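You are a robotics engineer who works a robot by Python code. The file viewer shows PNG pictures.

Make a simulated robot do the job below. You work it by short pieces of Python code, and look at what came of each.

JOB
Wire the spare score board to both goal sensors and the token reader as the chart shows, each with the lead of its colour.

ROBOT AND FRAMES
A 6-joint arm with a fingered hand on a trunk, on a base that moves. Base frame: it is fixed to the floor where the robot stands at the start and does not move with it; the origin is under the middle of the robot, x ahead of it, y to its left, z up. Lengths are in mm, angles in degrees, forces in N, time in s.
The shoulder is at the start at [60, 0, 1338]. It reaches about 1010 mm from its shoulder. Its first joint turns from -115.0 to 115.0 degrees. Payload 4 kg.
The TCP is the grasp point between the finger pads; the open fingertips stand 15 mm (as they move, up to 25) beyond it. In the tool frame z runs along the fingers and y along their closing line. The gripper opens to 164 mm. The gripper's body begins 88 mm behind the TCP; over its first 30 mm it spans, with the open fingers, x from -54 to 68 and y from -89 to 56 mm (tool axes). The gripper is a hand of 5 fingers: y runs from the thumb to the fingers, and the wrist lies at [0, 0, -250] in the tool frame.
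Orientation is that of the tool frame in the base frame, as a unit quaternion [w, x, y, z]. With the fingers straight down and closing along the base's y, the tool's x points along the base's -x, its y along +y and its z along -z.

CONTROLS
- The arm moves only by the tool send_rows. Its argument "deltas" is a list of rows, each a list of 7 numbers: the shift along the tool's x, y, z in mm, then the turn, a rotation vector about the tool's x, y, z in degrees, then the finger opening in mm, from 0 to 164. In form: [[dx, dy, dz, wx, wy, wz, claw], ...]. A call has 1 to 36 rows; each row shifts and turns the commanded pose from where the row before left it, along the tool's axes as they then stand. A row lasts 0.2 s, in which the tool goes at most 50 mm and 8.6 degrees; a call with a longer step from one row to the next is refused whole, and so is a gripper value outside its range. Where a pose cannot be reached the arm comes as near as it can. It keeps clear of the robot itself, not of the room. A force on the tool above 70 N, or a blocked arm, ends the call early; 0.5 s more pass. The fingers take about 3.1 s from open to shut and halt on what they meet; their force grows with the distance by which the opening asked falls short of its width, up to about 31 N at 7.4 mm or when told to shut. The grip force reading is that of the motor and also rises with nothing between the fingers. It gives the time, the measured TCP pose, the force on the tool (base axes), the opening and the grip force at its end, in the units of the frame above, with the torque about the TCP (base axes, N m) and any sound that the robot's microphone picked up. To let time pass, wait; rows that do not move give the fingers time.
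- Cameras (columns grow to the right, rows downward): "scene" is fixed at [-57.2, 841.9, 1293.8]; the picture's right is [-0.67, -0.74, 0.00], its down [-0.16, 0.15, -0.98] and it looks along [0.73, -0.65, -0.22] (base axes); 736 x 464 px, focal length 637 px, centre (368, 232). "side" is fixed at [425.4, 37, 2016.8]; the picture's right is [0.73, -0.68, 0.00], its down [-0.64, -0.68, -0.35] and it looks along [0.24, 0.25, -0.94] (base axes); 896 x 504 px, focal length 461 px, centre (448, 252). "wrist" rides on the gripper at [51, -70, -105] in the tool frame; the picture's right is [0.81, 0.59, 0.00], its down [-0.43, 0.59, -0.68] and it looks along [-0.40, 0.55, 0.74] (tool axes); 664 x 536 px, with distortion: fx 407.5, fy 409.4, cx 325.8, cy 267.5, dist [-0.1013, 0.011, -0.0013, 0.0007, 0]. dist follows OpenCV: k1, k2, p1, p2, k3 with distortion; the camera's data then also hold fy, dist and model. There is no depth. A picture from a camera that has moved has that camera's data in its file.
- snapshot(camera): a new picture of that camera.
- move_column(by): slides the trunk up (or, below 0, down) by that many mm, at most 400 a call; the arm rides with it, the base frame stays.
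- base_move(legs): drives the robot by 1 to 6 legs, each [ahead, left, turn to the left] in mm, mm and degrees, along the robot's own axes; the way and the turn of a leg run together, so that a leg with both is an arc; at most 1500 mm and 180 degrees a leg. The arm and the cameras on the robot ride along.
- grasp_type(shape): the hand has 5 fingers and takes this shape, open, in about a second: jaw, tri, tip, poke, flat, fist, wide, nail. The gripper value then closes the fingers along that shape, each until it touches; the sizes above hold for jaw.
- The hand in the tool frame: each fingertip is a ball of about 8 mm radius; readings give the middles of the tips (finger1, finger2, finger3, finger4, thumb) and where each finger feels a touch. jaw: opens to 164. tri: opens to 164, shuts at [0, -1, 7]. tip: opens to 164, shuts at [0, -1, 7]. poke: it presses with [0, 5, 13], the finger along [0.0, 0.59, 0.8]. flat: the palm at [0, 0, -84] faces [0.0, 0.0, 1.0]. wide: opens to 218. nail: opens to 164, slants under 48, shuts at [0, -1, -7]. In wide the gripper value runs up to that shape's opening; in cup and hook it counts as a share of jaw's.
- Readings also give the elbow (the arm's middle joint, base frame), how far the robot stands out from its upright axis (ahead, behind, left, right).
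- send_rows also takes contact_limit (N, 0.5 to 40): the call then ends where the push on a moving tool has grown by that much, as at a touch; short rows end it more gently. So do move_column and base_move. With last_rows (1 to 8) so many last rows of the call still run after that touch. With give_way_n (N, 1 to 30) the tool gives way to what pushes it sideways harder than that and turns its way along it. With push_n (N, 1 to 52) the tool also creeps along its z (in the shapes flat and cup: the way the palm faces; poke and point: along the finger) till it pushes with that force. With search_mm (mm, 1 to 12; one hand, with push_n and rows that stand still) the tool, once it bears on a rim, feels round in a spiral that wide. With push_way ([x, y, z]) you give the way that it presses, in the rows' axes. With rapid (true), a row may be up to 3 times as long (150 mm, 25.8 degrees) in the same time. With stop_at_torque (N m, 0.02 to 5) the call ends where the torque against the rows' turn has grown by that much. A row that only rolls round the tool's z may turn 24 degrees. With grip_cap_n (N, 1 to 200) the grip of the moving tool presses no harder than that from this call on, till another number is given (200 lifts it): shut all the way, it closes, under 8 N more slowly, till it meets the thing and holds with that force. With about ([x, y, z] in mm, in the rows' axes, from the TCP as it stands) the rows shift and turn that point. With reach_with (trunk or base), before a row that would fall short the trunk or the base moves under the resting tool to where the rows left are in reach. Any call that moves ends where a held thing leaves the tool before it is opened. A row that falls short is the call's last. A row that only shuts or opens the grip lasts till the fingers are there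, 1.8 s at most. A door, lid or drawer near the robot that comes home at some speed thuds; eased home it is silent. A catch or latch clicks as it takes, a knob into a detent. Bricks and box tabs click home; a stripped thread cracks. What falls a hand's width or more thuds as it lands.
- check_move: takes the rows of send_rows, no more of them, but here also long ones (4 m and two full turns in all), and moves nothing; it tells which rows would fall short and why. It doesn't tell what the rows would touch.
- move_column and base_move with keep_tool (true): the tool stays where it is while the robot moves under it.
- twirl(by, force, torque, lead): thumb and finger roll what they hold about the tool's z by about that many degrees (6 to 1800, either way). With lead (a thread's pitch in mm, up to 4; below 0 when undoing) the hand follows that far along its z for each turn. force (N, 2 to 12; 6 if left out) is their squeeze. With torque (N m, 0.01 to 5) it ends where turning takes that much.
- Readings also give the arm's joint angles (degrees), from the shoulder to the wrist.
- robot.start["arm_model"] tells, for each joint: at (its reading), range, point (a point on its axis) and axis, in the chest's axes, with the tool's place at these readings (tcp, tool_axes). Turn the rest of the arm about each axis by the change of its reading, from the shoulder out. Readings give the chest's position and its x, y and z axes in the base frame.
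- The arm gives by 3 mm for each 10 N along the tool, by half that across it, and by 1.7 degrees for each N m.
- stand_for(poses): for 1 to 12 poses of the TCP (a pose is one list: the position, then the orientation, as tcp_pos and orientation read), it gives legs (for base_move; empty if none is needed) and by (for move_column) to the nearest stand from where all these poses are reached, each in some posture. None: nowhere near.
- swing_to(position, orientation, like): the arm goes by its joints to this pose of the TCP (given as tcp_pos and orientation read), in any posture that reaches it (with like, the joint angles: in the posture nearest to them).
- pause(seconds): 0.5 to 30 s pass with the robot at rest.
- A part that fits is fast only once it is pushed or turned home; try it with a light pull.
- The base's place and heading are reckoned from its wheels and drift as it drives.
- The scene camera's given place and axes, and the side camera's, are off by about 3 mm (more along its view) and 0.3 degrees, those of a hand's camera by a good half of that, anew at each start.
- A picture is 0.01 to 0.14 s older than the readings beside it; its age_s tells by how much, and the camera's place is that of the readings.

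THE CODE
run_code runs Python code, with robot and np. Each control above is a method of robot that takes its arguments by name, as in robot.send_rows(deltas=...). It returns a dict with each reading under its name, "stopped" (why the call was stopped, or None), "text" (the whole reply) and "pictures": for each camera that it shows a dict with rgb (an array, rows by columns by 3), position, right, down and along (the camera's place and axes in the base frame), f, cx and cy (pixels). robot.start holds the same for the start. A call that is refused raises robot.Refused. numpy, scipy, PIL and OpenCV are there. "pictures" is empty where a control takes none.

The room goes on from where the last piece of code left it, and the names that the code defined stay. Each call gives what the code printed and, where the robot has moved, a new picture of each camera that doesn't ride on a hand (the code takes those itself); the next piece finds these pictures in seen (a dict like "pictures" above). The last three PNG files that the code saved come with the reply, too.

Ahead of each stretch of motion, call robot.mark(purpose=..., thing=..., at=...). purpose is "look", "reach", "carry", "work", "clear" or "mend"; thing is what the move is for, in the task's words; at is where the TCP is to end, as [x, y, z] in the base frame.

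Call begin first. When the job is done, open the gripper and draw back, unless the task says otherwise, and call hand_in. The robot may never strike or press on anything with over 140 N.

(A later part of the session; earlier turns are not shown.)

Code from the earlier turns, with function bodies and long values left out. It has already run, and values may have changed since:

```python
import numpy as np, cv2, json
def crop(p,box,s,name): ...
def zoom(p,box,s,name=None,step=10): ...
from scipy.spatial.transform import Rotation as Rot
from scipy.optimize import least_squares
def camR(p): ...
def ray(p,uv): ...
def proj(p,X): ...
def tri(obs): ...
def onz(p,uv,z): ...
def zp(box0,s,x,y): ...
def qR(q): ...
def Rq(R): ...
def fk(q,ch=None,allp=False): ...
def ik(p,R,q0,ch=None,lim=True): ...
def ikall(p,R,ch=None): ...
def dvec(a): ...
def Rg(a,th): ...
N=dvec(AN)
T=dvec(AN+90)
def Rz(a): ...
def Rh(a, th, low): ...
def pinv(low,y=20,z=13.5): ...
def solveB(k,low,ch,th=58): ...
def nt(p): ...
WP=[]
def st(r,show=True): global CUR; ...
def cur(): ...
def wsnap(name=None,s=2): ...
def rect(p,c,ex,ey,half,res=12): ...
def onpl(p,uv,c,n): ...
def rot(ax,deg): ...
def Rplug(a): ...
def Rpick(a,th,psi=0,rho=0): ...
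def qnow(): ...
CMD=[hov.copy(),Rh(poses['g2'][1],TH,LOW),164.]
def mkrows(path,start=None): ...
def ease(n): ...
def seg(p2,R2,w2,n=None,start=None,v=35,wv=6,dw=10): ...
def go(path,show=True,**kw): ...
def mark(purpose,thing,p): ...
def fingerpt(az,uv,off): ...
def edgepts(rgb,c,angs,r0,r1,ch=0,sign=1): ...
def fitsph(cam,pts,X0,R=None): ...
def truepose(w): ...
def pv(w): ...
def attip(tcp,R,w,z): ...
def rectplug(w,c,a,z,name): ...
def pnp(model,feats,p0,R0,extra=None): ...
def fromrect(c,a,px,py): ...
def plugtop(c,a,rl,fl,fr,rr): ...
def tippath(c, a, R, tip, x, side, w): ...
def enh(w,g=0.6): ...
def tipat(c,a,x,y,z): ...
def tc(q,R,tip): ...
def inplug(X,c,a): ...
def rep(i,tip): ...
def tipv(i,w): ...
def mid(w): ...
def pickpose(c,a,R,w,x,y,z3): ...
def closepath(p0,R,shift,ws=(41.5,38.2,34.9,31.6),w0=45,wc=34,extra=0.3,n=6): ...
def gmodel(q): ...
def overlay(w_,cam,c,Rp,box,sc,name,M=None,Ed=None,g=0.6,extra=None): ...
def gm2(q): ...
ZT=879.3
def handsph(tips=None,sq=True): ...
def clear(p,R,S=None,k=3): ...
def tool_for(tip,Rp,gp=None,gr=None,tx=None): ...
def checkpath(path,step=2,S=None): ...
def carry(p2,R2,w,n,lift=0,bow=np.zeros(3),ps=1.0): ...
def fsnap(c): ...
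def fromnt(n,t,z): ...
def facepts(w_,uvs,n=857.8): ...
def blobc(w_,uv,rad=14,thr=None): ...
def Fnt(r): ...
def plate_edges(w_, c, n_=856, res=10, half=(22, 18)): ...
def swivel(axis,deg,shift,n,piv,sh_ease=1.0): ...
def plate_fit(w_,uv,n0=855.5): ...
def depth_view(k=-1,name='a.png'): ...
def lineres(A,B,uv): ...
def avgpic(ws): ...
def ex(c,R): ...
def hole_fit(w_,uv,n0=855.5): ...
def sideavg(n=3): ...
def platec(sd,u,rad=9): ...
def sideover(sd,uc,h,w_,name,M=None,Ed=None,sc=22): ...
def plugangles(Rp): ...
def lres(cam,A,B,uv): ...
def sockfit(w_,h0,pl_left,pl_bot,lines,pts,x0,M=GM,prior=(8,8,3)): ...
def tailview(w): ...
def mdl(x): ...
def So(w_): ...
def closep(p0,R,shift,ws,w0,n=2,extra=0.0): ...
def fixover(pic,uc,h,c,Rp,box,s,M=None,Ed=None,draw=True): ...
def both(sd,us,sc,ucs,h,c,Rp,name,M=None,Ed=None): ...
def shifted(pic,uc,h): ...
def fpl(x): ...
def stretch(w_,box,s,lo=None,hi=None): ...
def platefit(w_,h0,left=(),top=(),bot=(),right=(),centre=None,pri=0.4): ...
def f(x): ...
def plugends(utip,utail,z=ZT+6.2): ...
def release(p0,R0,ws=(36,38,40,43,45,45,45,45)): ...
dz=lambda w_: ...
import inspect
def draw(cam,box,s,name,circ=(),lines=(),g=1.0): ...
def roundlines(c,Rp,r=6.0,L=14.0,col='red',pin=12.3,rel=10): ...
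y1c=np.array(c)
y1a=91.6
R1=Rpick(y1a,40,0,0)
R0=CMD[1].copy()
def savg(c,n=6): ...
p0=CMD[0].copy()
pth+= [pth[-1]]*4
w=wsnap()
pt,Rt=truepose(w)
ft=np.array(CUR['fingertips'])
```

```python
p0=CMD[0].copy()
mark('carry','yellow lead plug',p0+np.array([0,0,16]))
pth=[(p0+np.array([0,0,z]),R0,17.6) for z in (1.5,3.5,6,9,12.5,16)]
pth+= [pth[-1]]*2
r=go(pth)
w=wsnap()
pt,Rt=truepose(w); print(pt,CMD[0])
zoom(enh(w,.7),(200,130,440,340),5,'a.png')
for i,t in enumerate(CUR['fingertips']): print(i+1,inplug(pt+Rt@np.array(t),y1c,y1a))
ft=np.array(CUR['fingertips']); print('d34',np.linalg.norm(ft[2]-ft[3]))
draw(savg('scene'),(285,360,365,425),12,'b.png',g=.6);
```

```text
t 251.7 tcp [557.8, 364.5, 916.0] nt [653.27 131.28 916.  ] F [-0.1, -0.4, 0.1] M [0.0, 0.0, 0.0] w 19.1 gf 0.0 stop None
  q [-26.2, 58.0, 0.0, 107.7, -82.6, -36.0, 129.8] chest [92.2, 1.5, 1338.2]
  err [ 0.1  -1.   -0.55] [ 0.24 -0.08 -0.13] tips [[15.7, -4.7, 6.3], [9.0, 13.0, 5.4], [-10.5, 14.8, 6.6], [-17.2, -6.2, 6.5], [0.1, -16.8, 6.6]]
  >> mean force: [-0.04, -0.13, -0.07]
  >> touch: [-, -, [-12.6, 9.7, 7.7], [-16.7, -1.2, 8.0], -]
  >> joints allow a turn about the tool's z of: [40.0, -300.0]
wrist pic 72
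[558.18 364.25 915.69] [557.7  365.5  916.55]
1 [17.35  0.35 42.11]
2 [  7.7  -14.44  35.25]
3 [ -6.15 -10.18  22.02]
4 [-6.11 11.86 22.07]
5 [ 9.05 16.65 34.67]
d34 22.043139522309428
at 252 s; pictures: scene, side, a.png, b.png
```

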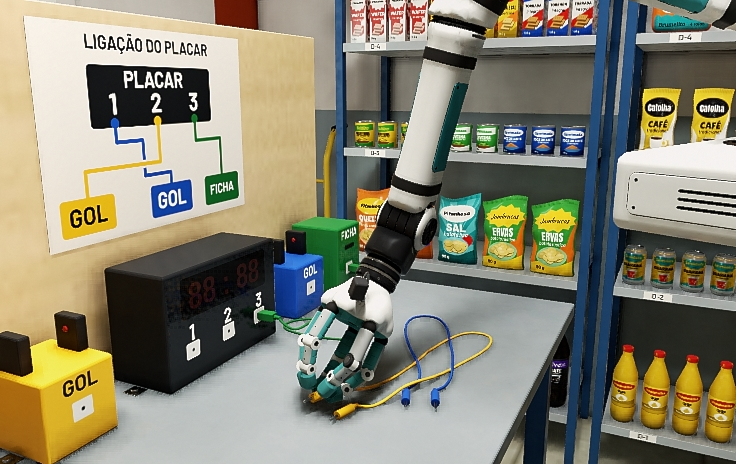

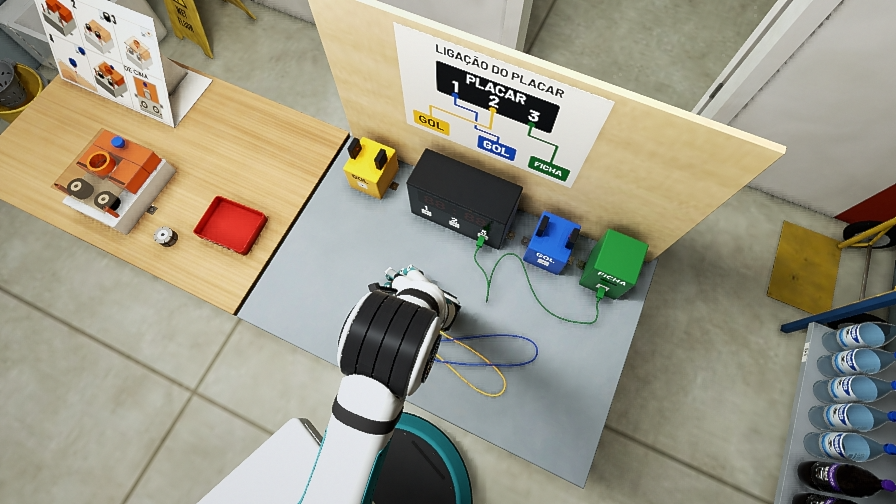

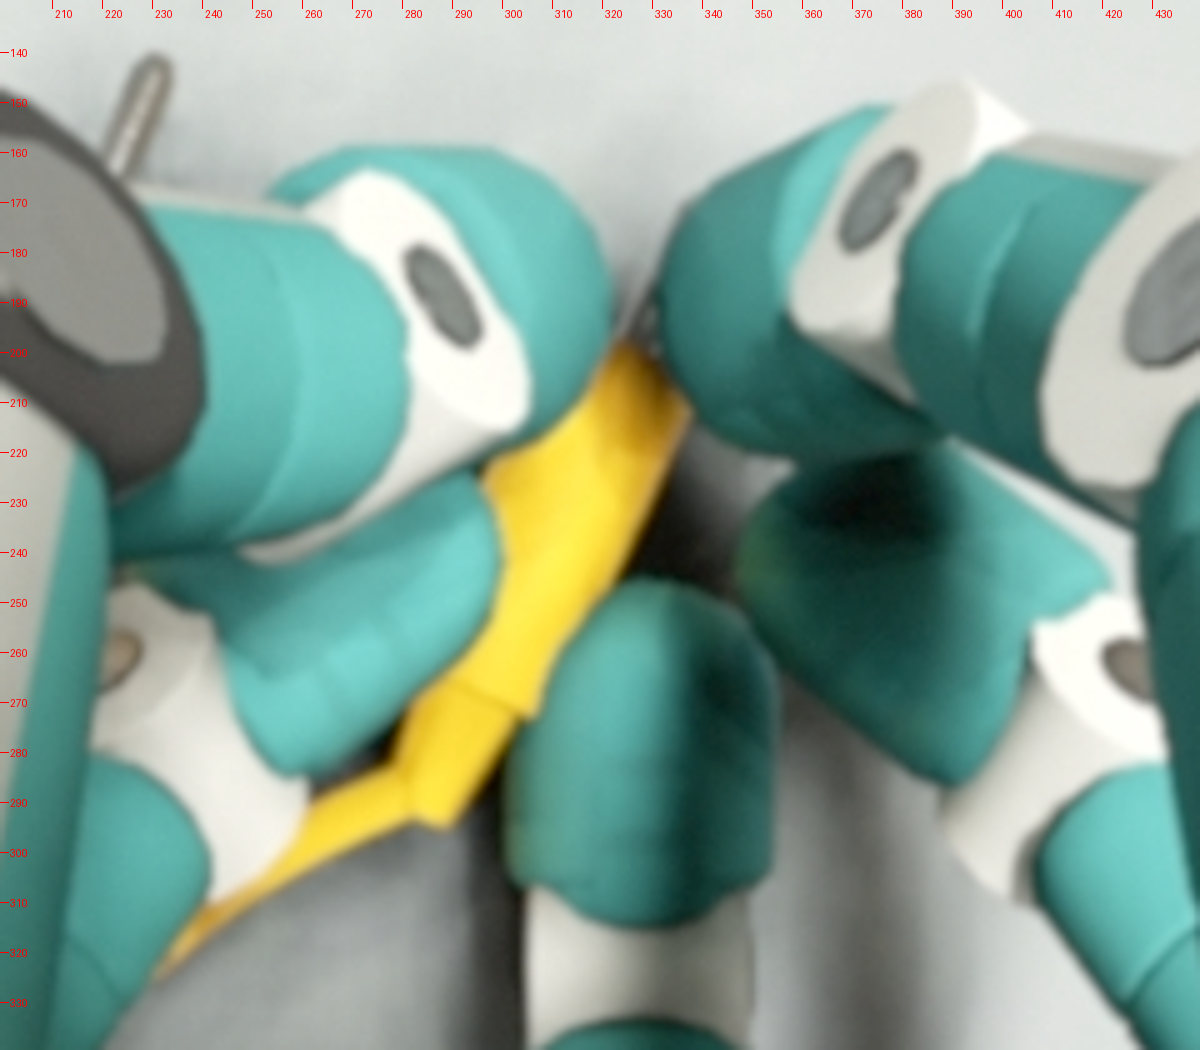

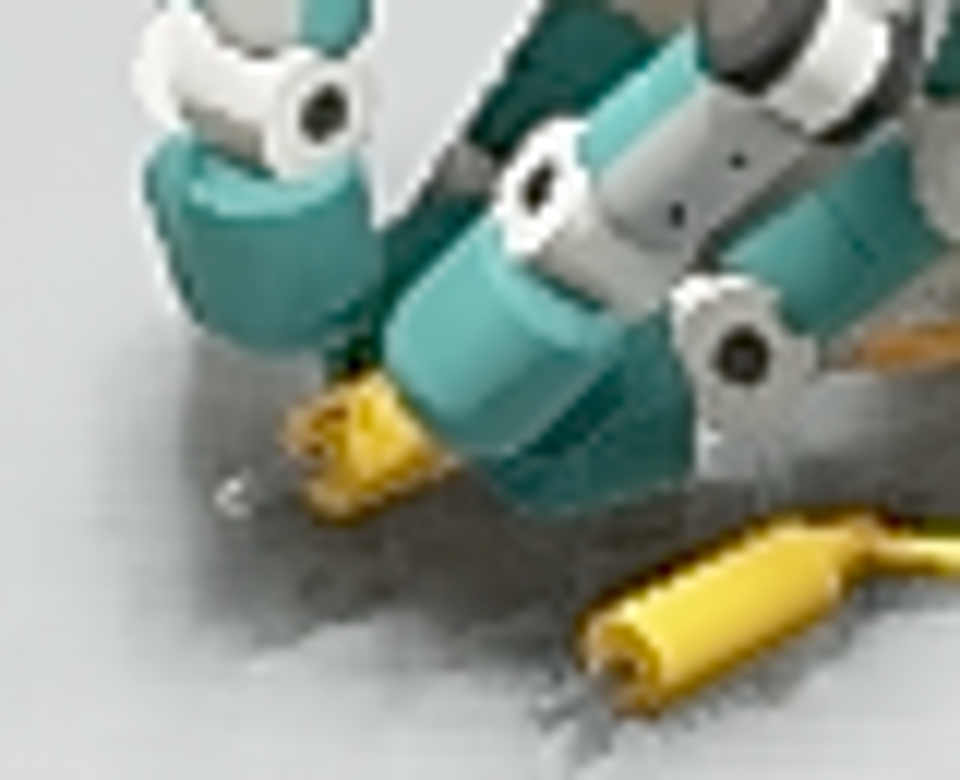

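```python
p0=CMD[0].copy()
pth=[(p0,R0,14.3),(p0,R0,11.0)]+[(p0,R0,11.0)]*2
r=go(pth,grip_cap_n=8)
w=wsnap()
pt,Rt=truepose(w); print(pt,CMD[0])
zoom(enh(w,.7),(200,130,440,340),5,'a.png')
for i,t in enumerate(CUR['fingertips']): print(i+1,inplug(pt+Rt@np.array(t),y1c,y1a))
ft=np.array(CUR['fingertips']); print('d34',np.linalg.norm(ft[2]-ft[3]))
sca=savg('scene')
draw(sca,(285,360,365,425),12,'b.png',g=.6);
```

```text
t 254.2 tcp [557.8, 364.6, 915.9] nt [653.31 131.38 915.9 ] F [0.3, 0.1, -0.3] M [0.0, 0.02, 0.02] w 14.4 gf 7.9 stop None
  q [-26.2, 58.0, 0.0, 107.7, -82.6, -36.0, 129.8] chest [92.2, 1.5, 1338.2]
  err [ 0.1  -0.9  -0.65] [ 0.24 -0.08 -0.13] tips [[9.2, -4.5, 4.4], [4.8, 6.8, 2.4], [-4.2, 13.7, 6.8], [-10.9, -6.6, 5.4], [0.0, -12.7, 5.1]]
  >> mean force: [0.16, -0.08, -0.27]
  >> touch: [-, -, [-5.1, 9.6, 5.4], [-9.1, -3.9, 5.9], -]
  >> joints allow a turn about the tool's z of: [40.0, -300.0]
wrist pic 73
[558.18 364.25 915.59] [557.7  365.5  916.55]
1 [11.35  2.15 39.44]
2 [ 4.18 -7.25 36.08]
3 [ -1.17 -11.07  25.85]
4 [-2.14 10.31 26.76]
5 [ 7.05 12.78 34.86]
d34 21.422884959780742
at 254 s; pictures: scene, side, a.png, b.png
```

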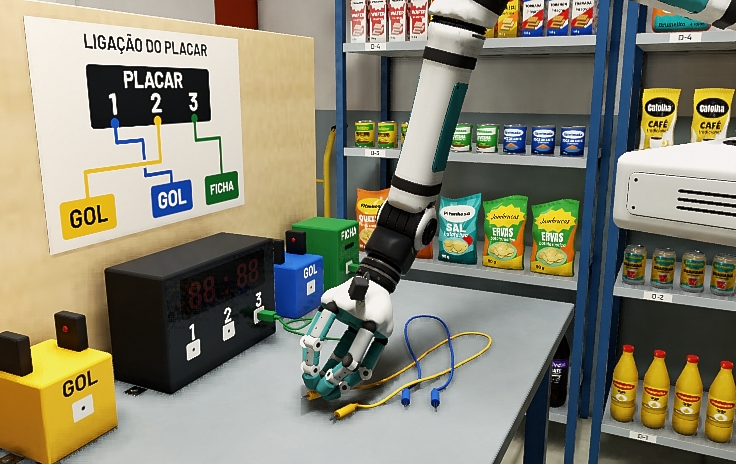

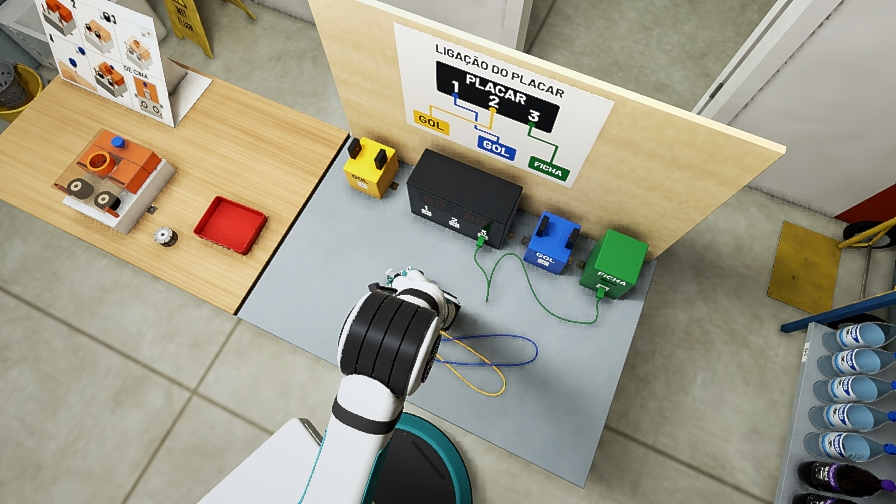

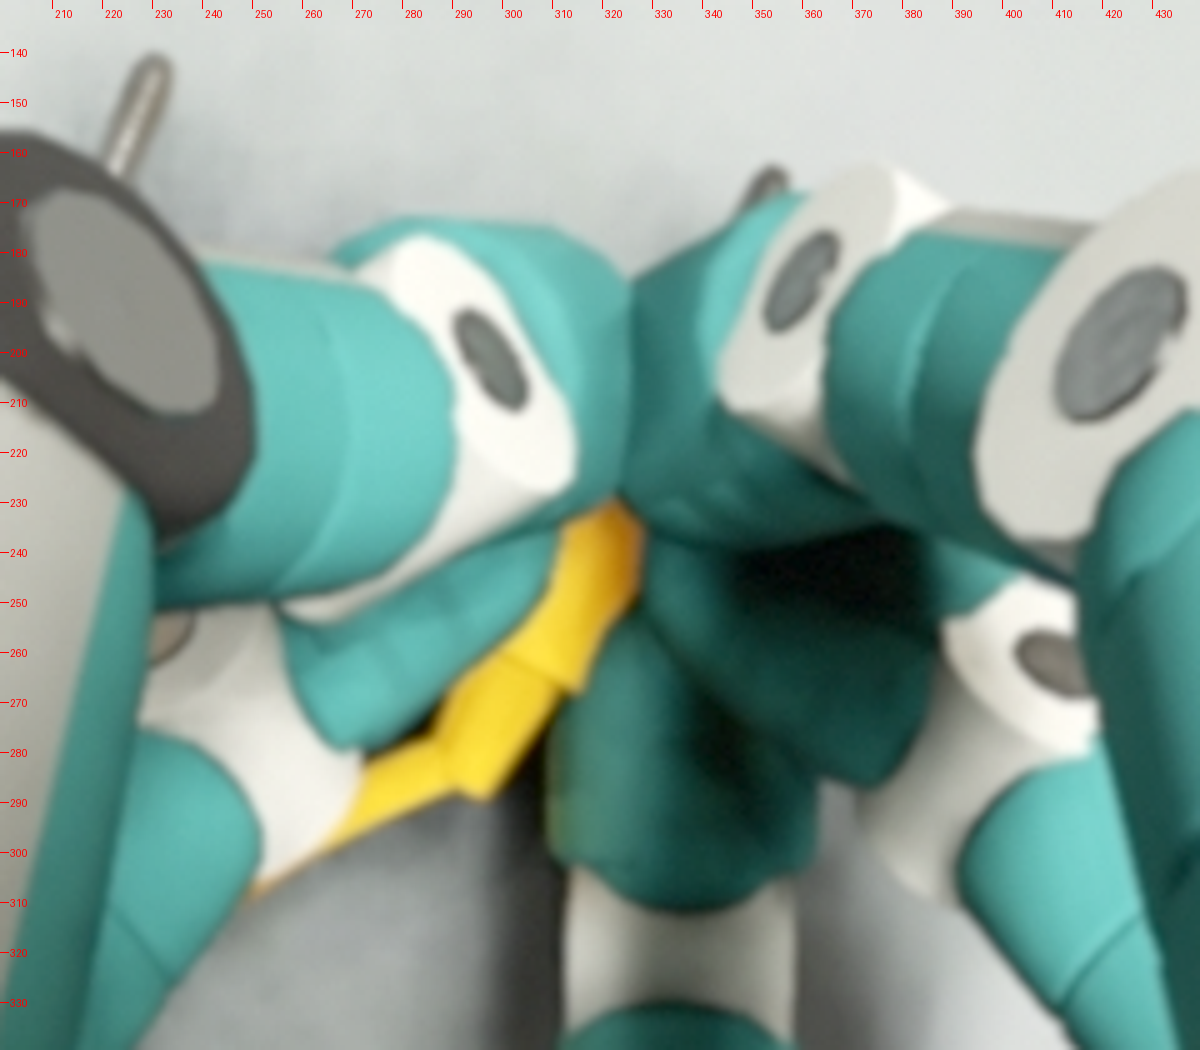

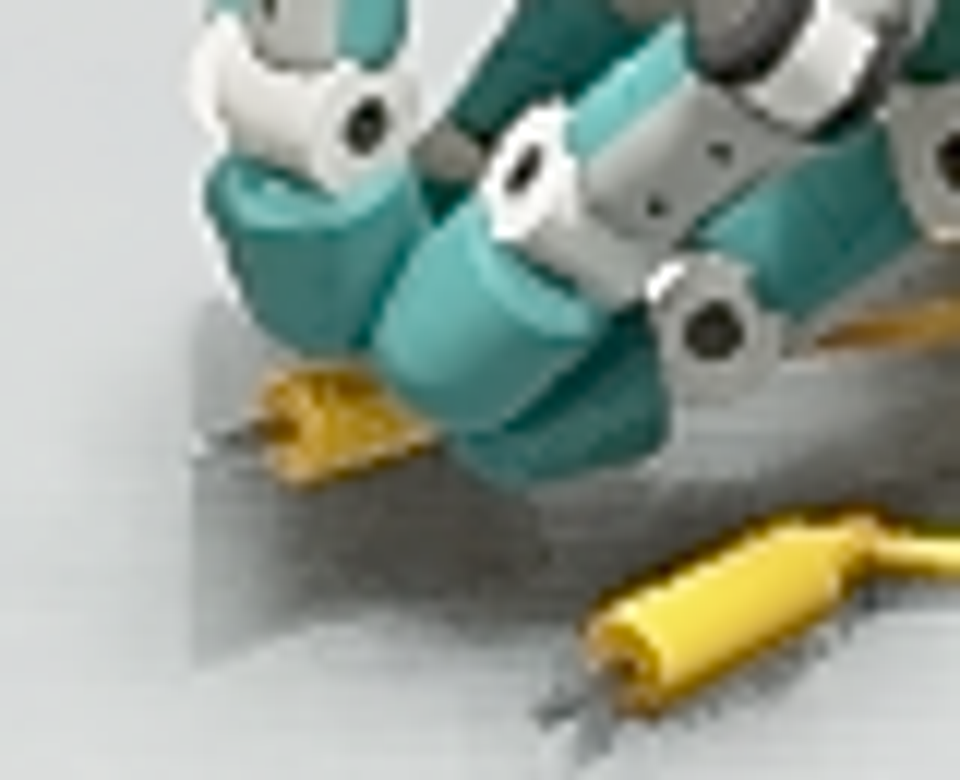

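```python
# round plug model from the table picture 68
w68=WP[68]
# body half length 14, pin to 26.5, relief to -24.1
y2tip=onz(w,(231,141),ZT+6.3); print('y2tip',y2tip, proj(sca,y2tip))
u_y2=np.array([540/12+285-.5,718/12+360-.5]); offs=u_y2-proj(sca,y2tip); print('scene off',offs)
def fitround(obs,c0,Rp0,prior=None):
    def unpack(x): return c0+x[:3], Rp0@Rot.from_rotvec([0,x[3],x[4]]).as_matrix()
    def res(x):
        c,Rp=unpack(x); o=[]
        for cam,pl,uv,sg in obs: o+=list((np.array(proj(cam,c+Rp@np.array(pl)))-uv)/sg)
        if prior: o+=list(prior(c,Rp))
        return np.array(o)
    s=least_squares(res,np.zeros(5)); c,Rp=unpack(s.x)
    return c,Rp,s.fun,np.sqrt(np.diag(np.linalg.inv(s.jac.T@s.jac)))
ob=[(w,(26.5,0,0),np.array([354.5,163]),.7),(w,(-24.1,0,0),np.array([292,284.5]),1.),
    (sca,(26.5,0,0),np.array([200/12+284.5,447/12+359.5])-offs,.7),(sca,(14,0,0),np.array([285/12+284.5,428/12+359.5])-offs,.5)]
c,Rp,f,sdv=fitround(ob,tipat(y1c,y1a,6,0,24),Rplug(y1a))
print(c,inplug(c,y1c,y1a),'pitch',np.degrees(np.arcsin(Rp[2,0])),'yaw',np.degrees(np.arctan2(Rp[1,0],Rp[0,0])),f,sdv)
for i,t in enumerate(CUR['fingertips']): print(i+1,Rp.T@(pt+Rt@np.array(t)-c))
print('in tool',Rt.T@(c-pt),Rt.T@Rp[:,0])
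draw(w,(250,140,400,320),6,'a.png',lines=roundlines(c,Rp),g=.7)
sc2=dict(sca); sc2['cx']=sca['cx']+offs[0]; sc2['cy']=sca['cy']+offs[1]
draw(sc2,(285,360,365,425),12,'b.png',[(pt+Rt@np.array(t),6,'magenta') for t in CUR['fingertips']],roundlines(c,Rp),g=.6);
```

```text
y2tip [517.4  382.94 885.6 ] [334.22 419.52]
scene off [-4.72 -0.19]
[559.45 370.76 900.51] [ 7.23 -0.75 21.21] pitch 11.674571279330618 yaw 95.59415723421537 [ 0.68 -0.17  0.09  0.16  0.82  0.36  1.06  0.7 ] [0.39 0.22 0.83 0.04 0.02]
1 [ 7.91  2.49 17.  ]
2 [-0.41 -6.38 15.22]
3 [-7.97 -9.76  6.31]
4 [-7.28 11.63  7.25]
5 [ 3.51 13.41 13.31]
in tool [-4.09  2.78 15.72] [ 0.81 -0.34  0.47]
at 254 s; pictures: a.png, b.png
```

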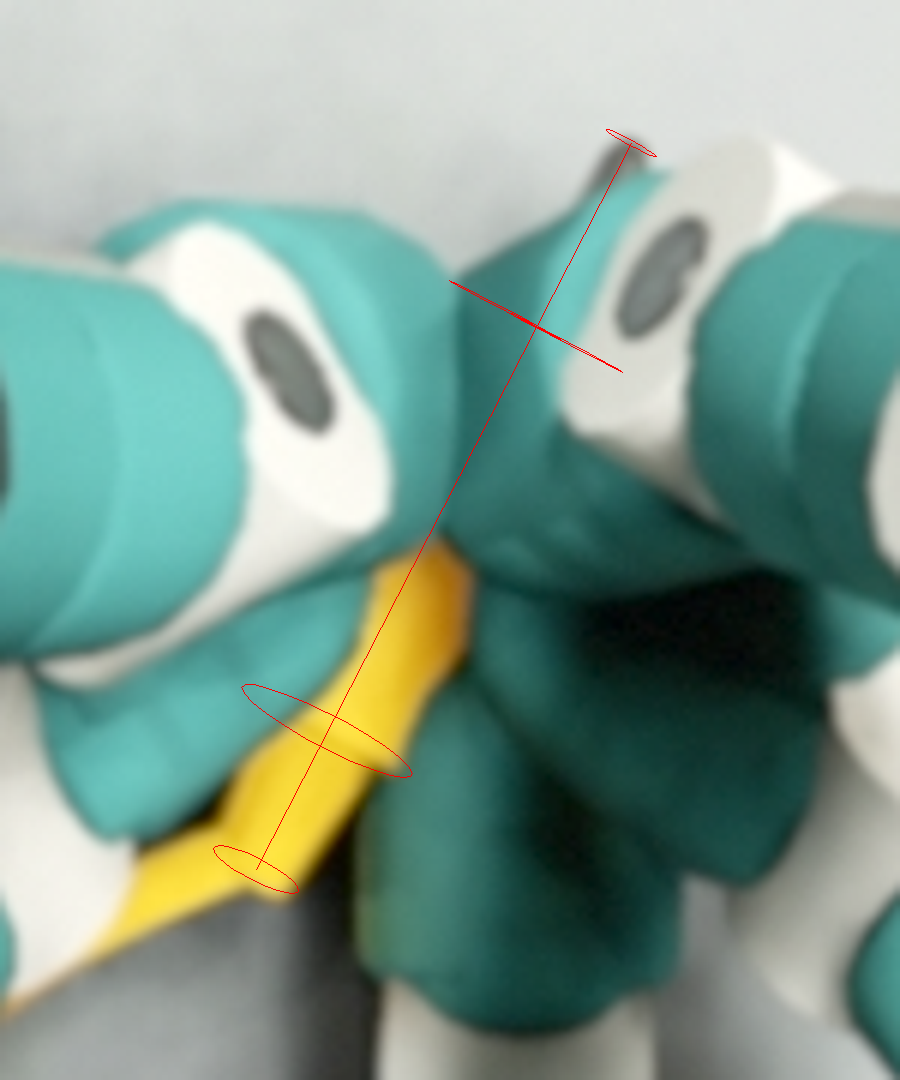

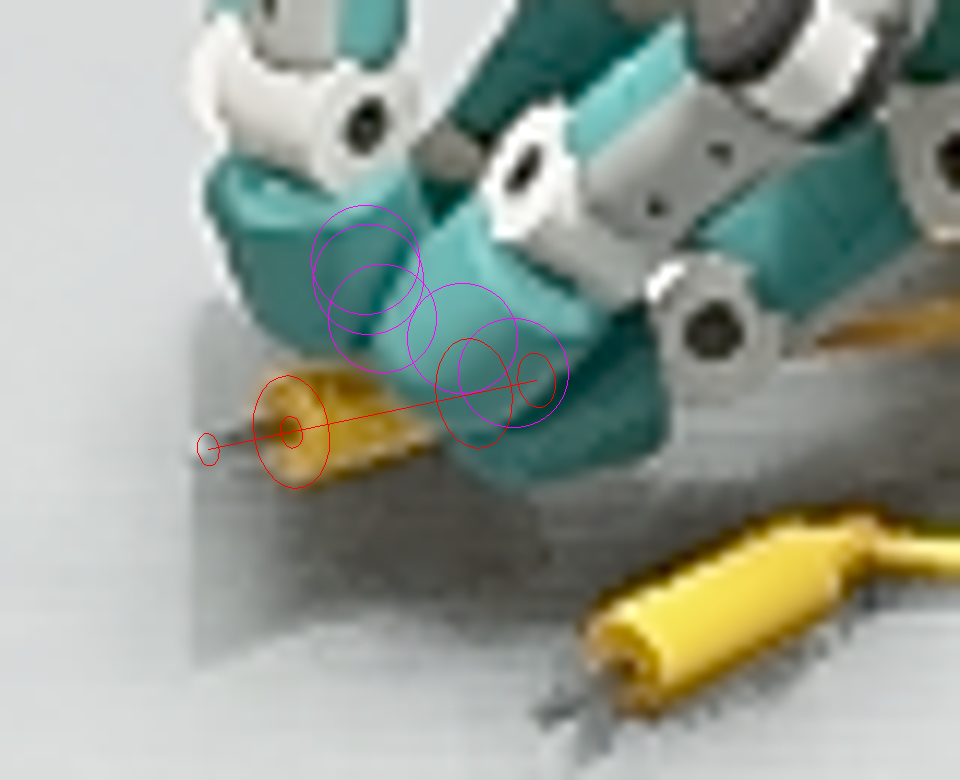

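```python
def tri2(c1,u1,c2,u2):
    f=lambda X:np.r_[np.array(proj(c1,X))-u1,(np.array(proj(c2,X))-u2)]
    s=least_squares(f,pt); return s.x,s.fun
for dy in (-0.2,1.5):
    o2=np.array([offs[0],dy])
    X,f=tri2(w,np.array([231.,256]),sca,np.array([712/12+284.5,332/12+359.5])-o2)
    print('f4 dj dot',Rt.T@(X-pt),inplug(X,y1c,y1a),f)
    X,f=tri2(w,np.array([360.,186]),sca,np.array([366/12+284.5,125/12+359.5])-o2)
    print('f1 dj dot',Rt.T@(X-pt),inplug(X,y1c,y1a),f)
for o2 in ([-2.1,-1.7],[-3,0],[-2,1.5]):
    X,f=tri2(w,np.array([360.,186]),sca,np.array([366/12+284.5,125/12+359.5])-np.array(o2)); print(o2,Rt.T@(X-pt),f)
# posts of the sensors
zoom(sca,(0,300,130,440),7,'a.png')
```

```text
f4 dj dot [-22.73 -19.76  -8.33] [-16.47  26.51  32.57] [-0.06  0.02 -0.24 -0.03]
f1 dj dot [ 24.19 -17.43  -9.04] [16.67  9.92 61.44] [ 0.14 -0.02  0.58  0.31]
f4 dj dot [-21.24 -20.76 -10.26] [-16.39  27.01  35.15] [-0.01  0.   -0.04 -0.01]
f1 dj dot [ 24.73 -18.41 -10.86] [16.13 10.69 63.36] [ 0.3  -0.03  1.26  0.69]
[-2.1, -1.7] [ 23.39 -15.66  -5.89] [ 0.47 -0.05  1.9   1.04]
[-3, 0] [ 24.04 -16.95  -8.25] [ 0.46 -0.05  1.92  1.05]
[-2, 1.5] [ 24.4  -17.47  -9.26] [ 0.78 -0.09  3.26  1.79]
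at 254 s; pictures: a.png
```

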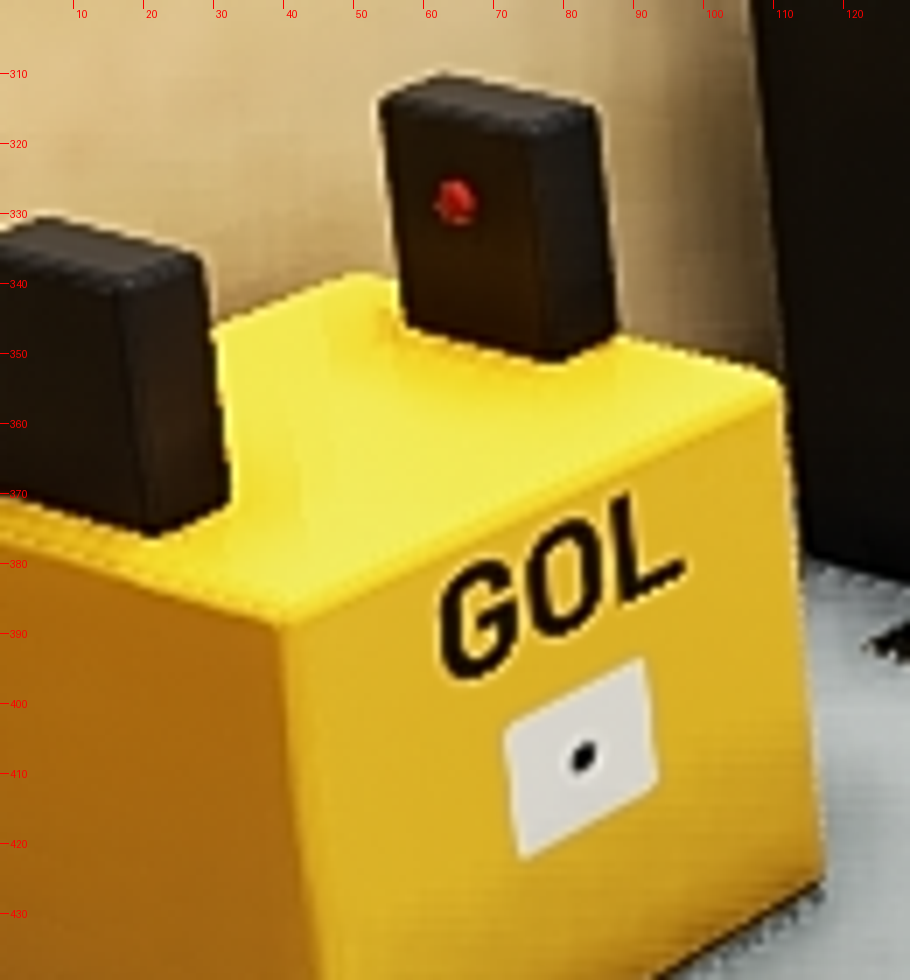

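```python
ft=np.array(CUR['fingertips']); pv=(ft[2]+ft[3])/2
CMD[0]=(pt+cur()[0])/2
X0=CMD[0]+CMD[1]@pv
R2=Rpick(y1a,50,0,0)
def at(X,R): return X-R@pv
Xa=X0+np.array([8,0,0]); Xa[2]=ZT+17
mark('mend','yellow lead plug',at(np.r_[Xa[:2],ZT+10],R2))
pth=seg(at(Xa,R2),R2,11.0,n=4)
pth+=[(at(np.r_[Xa[:2],ZT+z],R2),R2,11.0) for z in np.arange(16,6.9,-1.0)]
r=go(pth,contact_limit=2.5)
w=wsnap()
pt,Rt=truepose(w); print(pt,CMD[0])
zoom(enh(w,.7),(200,130,440,340),5,'a.png')
for i,t in enumerate(CUR['fingertips']): print(i+1,inplug(pt+Rt@np.array(t),y1c,y1a))
ft=np.array(CUR['fingertips']); print('d34',np.linalg.norm(ft[2]-ft[3]))
sca=savg('scene')
draw(sca,(280,360,360,425),12,'b.png',g=.6);
```

```text
t 257.4 tcp [566.2, 363.3, 901.4] nt [660.63 127.05 901.4 ] F [-0.6, 0.5, 0.8] M [-0.05, -0.03, 0.02] w 14.4 gf 7.7 stop stopped in row 13: the force on the tool changed by as much as was asked; the commanded pose now lies on the row's line, as far along as the tool got
  q [-21.9, 65.0, 0.0, 103.8, -79.0, -47.1, 122.2] chest [92.2, 1.3, 1338.2]
  err [0.12 0.66 4.84] [ 0.1  -0.02  0.06] tips [[9.2, -4.5, 4.4], [4.8, 6.8, 2.4], [-4.2, 13.7, 6.8], [-10.9, -6.6, 5.4], [0.0, -12.7, 5.1]]
  >> touch: [-, -, [-4.4, 9.8, 5.9], [-8.3, -3.4, 5.9], -]
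  >> joints allow a turn about the tool's z of: [50.0, -290.0]
  >> stopped in row 13: the force on the tool changed by as much as was asked; the commanded pose now lies on the row's line, as far along as the tool got
wrist pic 74
[565.62 363.09 899.6 ] [566.2 363.3 901.4]
1 [ 9.28 -5.25 25.24]
2 [  2.82 -14.64  20.66]
3 [ -0.68 -18.44   9.64]
4 [-1.83  2.94 10.44]
5 [ 5.81  5.39 20.02]
d34 21.422884959780742
at 257 s; pictures: scene, side, a.png, b.png
```

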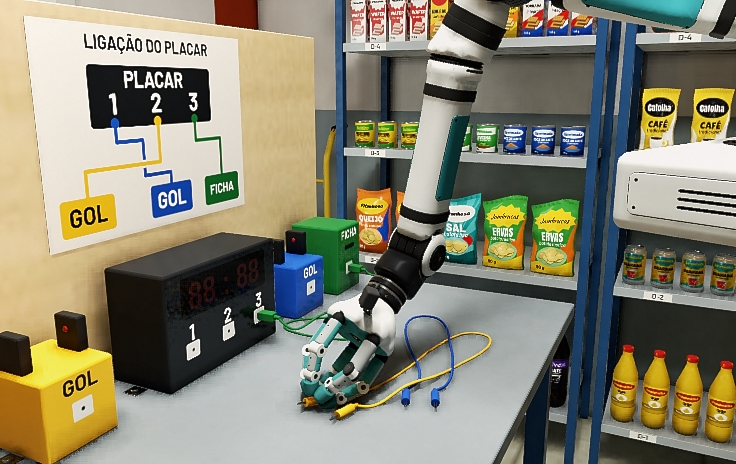

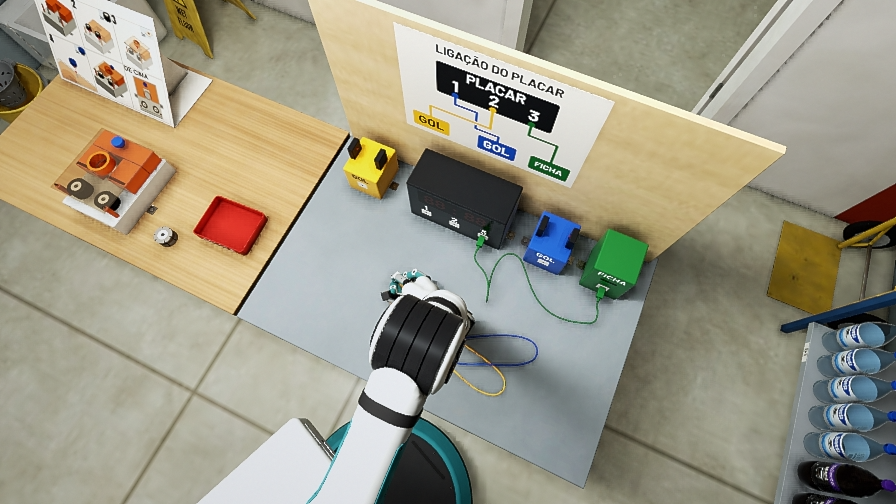

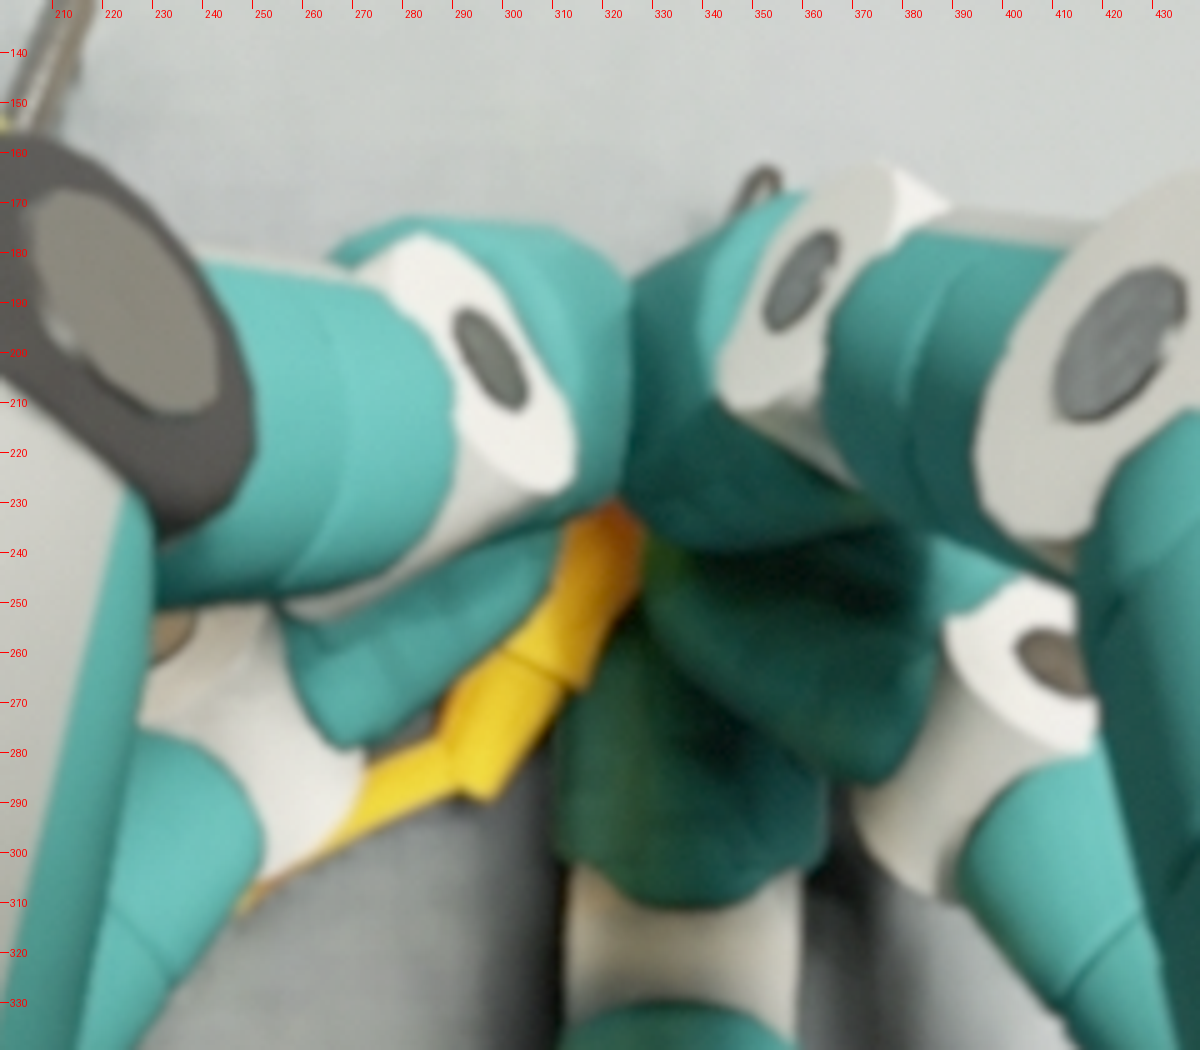

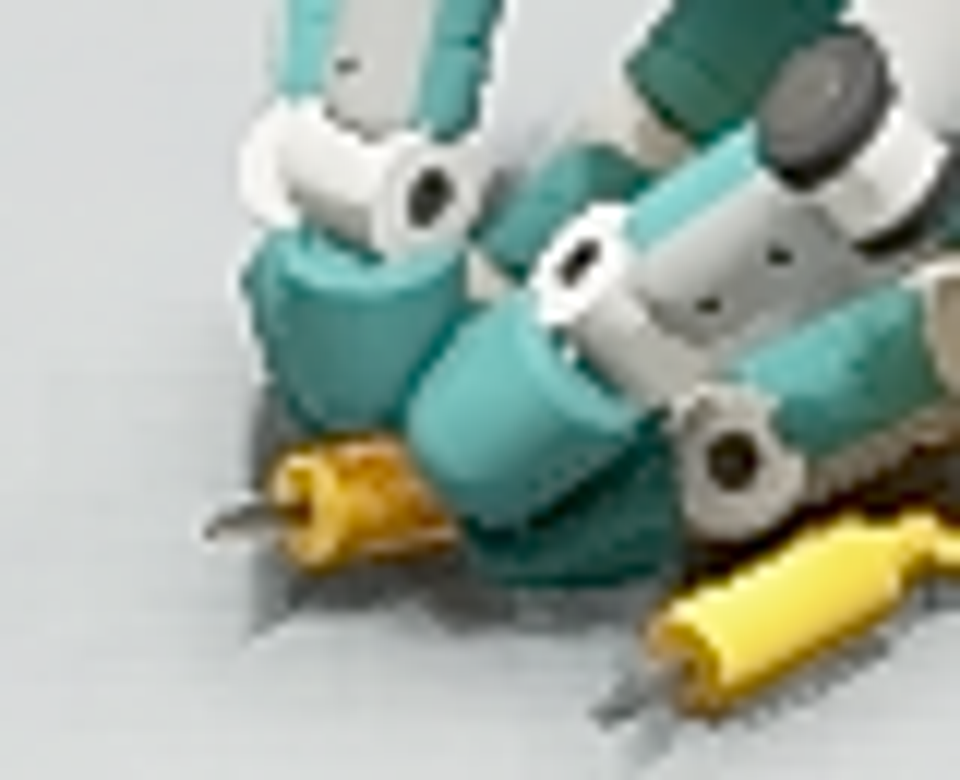

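```python
p0=CMD[0].copy(); R0=CMD[1].copy()
pth=[(p0-np.array([0,0,z]),R0,11.0) for z in (0.8,1.6,2.4,3.2,3.2,3.2,3.2)]
r=go(pth,contact_limit=8)
w=wsnap()
pt,Rt=truepose(w); print(pt,CMD[0])
zoom(enh(w,.7),(200,130,440,340),5,'a.png')
for i,t in enumerate(CUR['fingertips']): print(i+1,inplug(pt+Rt@np.array(t),y1c,y1a))
ft=np.array(CUR['fingertips']); print('d34',np.linalg.norm(ft[2]-ft[3]))
sca=savg('scene')
draw(sca,(280,360,360,425),12,'b.png',g=.6);
```

```text
t 259.0 tcp [566.3, 364.1, 898.6] nt [661.02 127.76 898.6 ] F [0.1, 0.1, 5.0] M [-0.06, -0.07, -0.01] w 14.3 gf 7.6 stop None
  q [-21.9, 65.2, 0.0, 103.6, -79.0, -47.1, 122.0] chest [91.8, 1.1, 1338.2]
  err [0.1 0.8 0.4] [-0.05 -0.18  0.02] tips [[9.2, -4.5, 4.4], [4.8, 6.8, 2.4], [-4.2, 14.3, 4.9], [-10.2, -7.2, 5.2], [0.0, -12.7, 5.1]]
  >> mean force: [-0.17, 0.7, 6.0]
  >> touch: [-, -, [-2.8, 10.5, 5.7], [-8.7, -6.2, 6.3], -]
  >> joints allow a turn about the tool's z of: [50.0, -290.0]
wrist pic 75
[565.94 363.3  900.25] [566.2 363.3 898.2]
1 [ 9.47 -5.57 25.89]
2 [  3.01 -14.97  21.32]
3 [ -2.06 -19.34  11.38]
4 [-1.24  2.96 11.86]
5 [ 6.01  5.06 20.66]
d34 22.323530186778253
at 259 s; pictures: scene, side, a.png, b.png
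```

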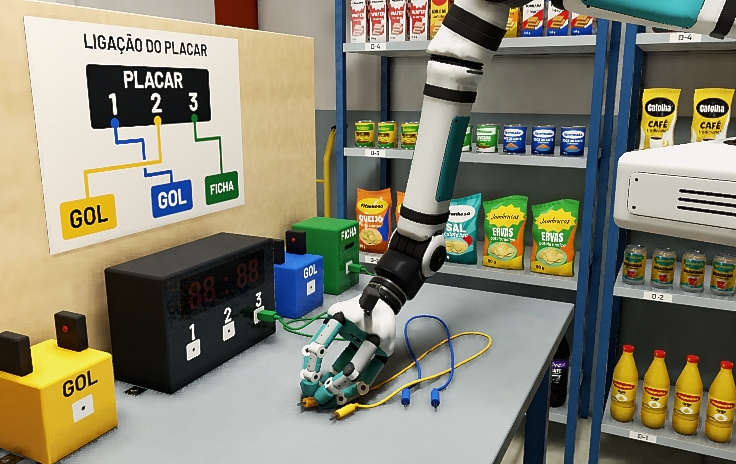

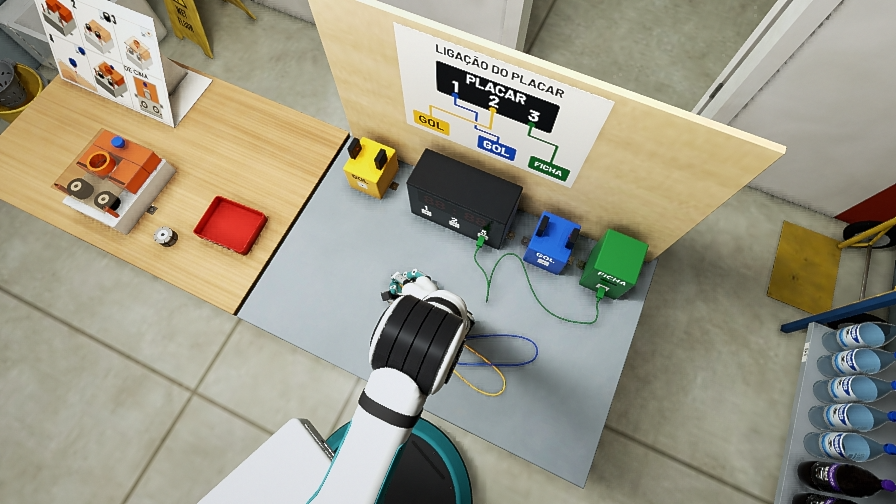

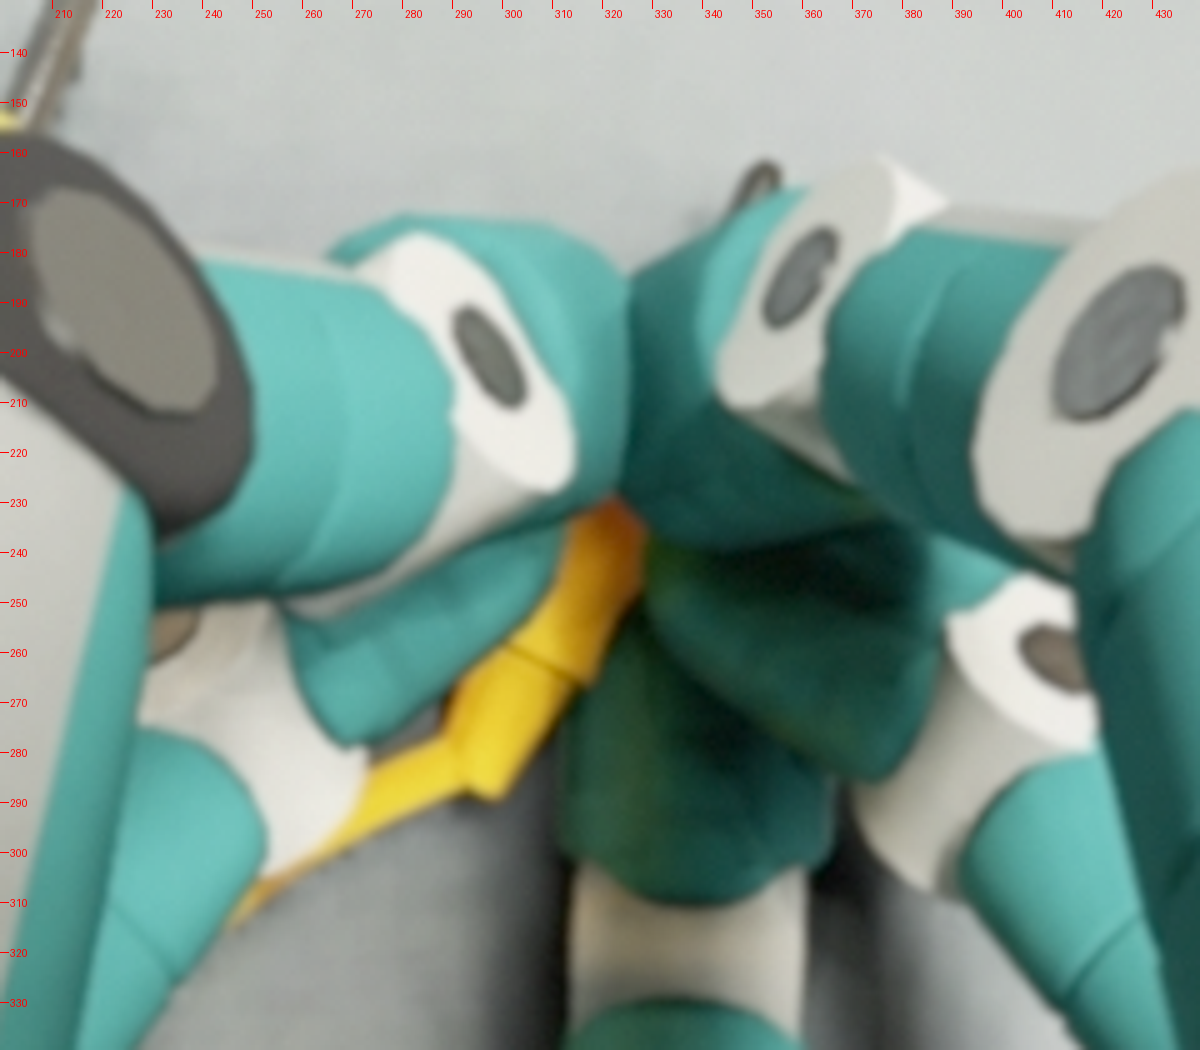

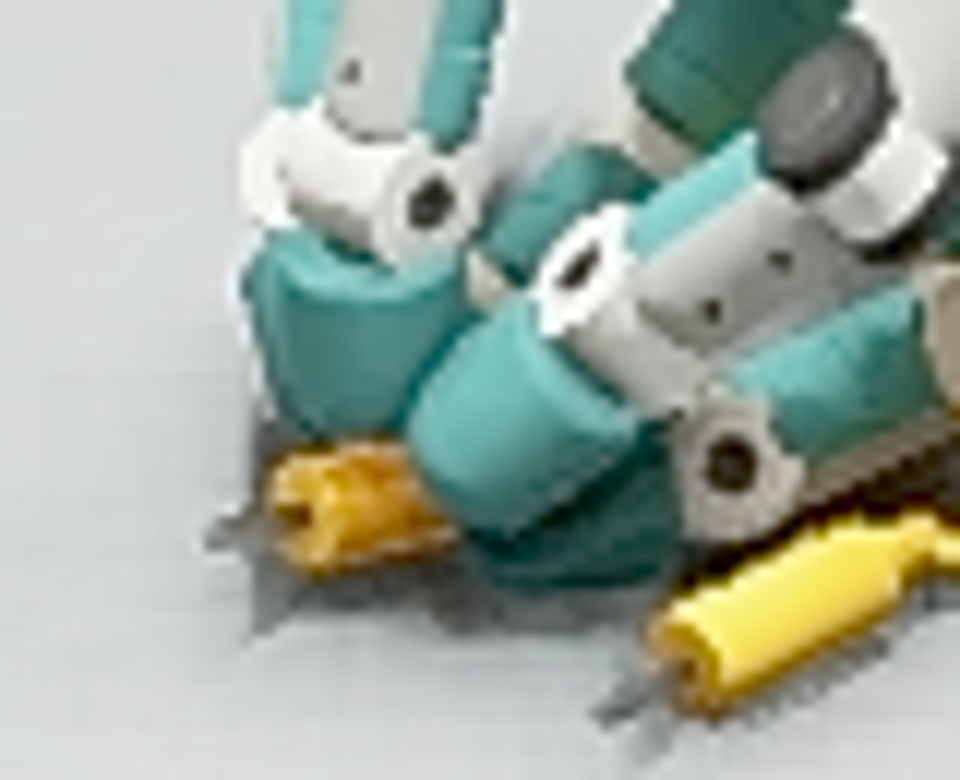

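```python
offs=np.array([-4.7,0.6])
ob=[(w,(26.5,0,0),np.array([353.5,161.7]),.7),(w,(-24.1,0,0),np.array([294.5,285]),1.),
    (sca,(26.5,0,0),np.array([205/12+279.5,540/12+359.5])-offs,.7),(sca,(14,0,0),np.array([297/12+279.5,513/12+359.5])-offs,.5)]
c,Rp,f,sdv=fitround(ob,tipat(y1c,y1a,6,-8,10),Rplug(y1a))
print(c,inplug(c,y1c,y1a),'pitch',np.degrees(np.arcsin(Rp[2,0])),'yaw',np.degrees(np.arctan2(Rp[1,0],Rp[0,0])),f,sdv)
for i,t in enumerate(CUR['fingertips']): print(i+1,Rp.T@(pt+Rt@np.array(t)-c))
gp=Rt.T@(c-pt); gax=Rt.T@Rp[:,0]; print('in tool',gp,gax,np.degrees(np.arccos(gax[2])))
gr=Rt.T@Rp
ft=np.array(CUR['fingertips']); pv=(ft[2]+ft[3])/2
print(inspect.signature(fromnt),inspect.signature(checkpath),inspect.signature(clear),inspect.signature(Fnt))
def pitched(up,yaw=21.8): return Rplug(yaw)@Rot.from_rotvec([0,-np.radians(up),0]).as_matrix()
def toolfor(tip,Rp_):
    R=Rp_@gr.T; return tip-R@(gp+gr[:,0]*26.5),R
h2=N*855.7+T*65+np.array([0,0,929.])
p2,R2=toolfor(h2-N*22,pitched(13))
print(p2,nt(p2),'hand pitch',np.degrees(np.arcsin(-R2[2,2])))
CMD[0]=(pt+cur()[0])/2+np.array([0,0,0.])
pth=[(CMD[0]+np.array([0,0,z]),CMD[1],11.0) for z in (3,9)]
sv=list(CMD); CMD[0]=pth[-1][0]
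pth+=carry(p2,R2,11.0,18,lift=18)
CMD[0]=sv[0]
Sg=handsph(ft,True)
print(checkpath(pth,2,Sg))
```

```text
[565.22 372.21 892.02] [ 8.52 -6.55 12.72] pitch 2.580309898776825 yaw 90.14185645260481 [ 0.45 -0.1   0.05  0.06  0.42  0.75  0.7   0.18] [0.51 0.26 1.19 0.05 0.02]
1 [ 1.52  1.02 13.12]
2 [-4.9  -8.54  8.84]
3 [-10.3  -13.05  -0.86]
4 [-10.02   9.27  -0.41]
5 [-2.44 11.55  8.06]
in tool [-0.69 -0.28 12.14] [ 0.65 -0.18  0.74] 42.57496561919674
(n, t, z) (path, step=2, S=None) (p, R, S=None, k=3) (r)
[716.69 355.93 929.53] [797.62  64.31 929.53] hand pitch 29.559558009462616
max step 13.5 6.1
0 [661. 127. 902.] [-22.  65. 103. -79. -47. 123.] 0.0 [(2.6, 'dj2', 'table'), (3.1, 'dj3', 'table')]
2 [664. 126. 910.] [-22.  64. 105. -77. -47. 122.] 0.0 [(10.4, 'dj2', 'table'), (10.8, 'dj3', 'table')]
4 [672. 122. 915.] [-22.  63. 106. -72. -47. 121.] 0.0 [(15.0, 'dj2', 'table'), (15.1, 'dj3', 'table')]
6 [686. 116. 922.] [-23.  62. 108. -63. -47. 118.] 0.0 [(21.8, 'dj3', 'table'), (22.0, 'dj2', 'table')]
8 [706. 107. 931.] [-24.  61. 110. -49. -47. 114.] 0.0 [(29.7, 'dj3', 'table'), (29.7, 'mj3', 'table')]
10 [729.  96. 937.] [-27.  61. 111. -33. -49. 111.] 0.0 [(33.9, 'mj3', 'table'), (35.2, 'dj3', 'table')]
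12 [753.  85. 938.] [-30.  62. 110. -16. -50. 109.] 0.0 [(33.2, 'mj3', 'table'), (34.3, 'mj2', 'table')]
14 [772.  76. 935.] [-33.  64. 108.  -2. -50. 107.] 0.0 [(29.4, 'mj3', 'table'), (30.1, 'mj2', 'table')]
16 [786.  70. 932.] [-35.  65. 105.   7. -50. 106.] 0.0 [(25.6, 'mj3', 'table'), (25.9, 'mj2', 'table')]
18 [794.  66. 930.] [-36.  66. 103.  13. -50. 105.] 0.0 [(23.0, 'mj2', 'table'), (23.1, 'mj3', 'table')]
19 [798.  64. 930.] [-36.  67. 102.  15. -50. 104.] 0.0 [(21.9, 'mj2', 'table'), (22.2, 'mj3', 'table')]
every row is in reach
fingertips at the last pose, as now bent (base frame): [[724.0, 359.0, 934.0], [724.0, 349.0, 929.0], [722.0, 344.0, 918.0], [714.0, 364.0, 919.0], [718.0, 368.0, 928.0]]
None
at 259 s; pictures: scene, side
```

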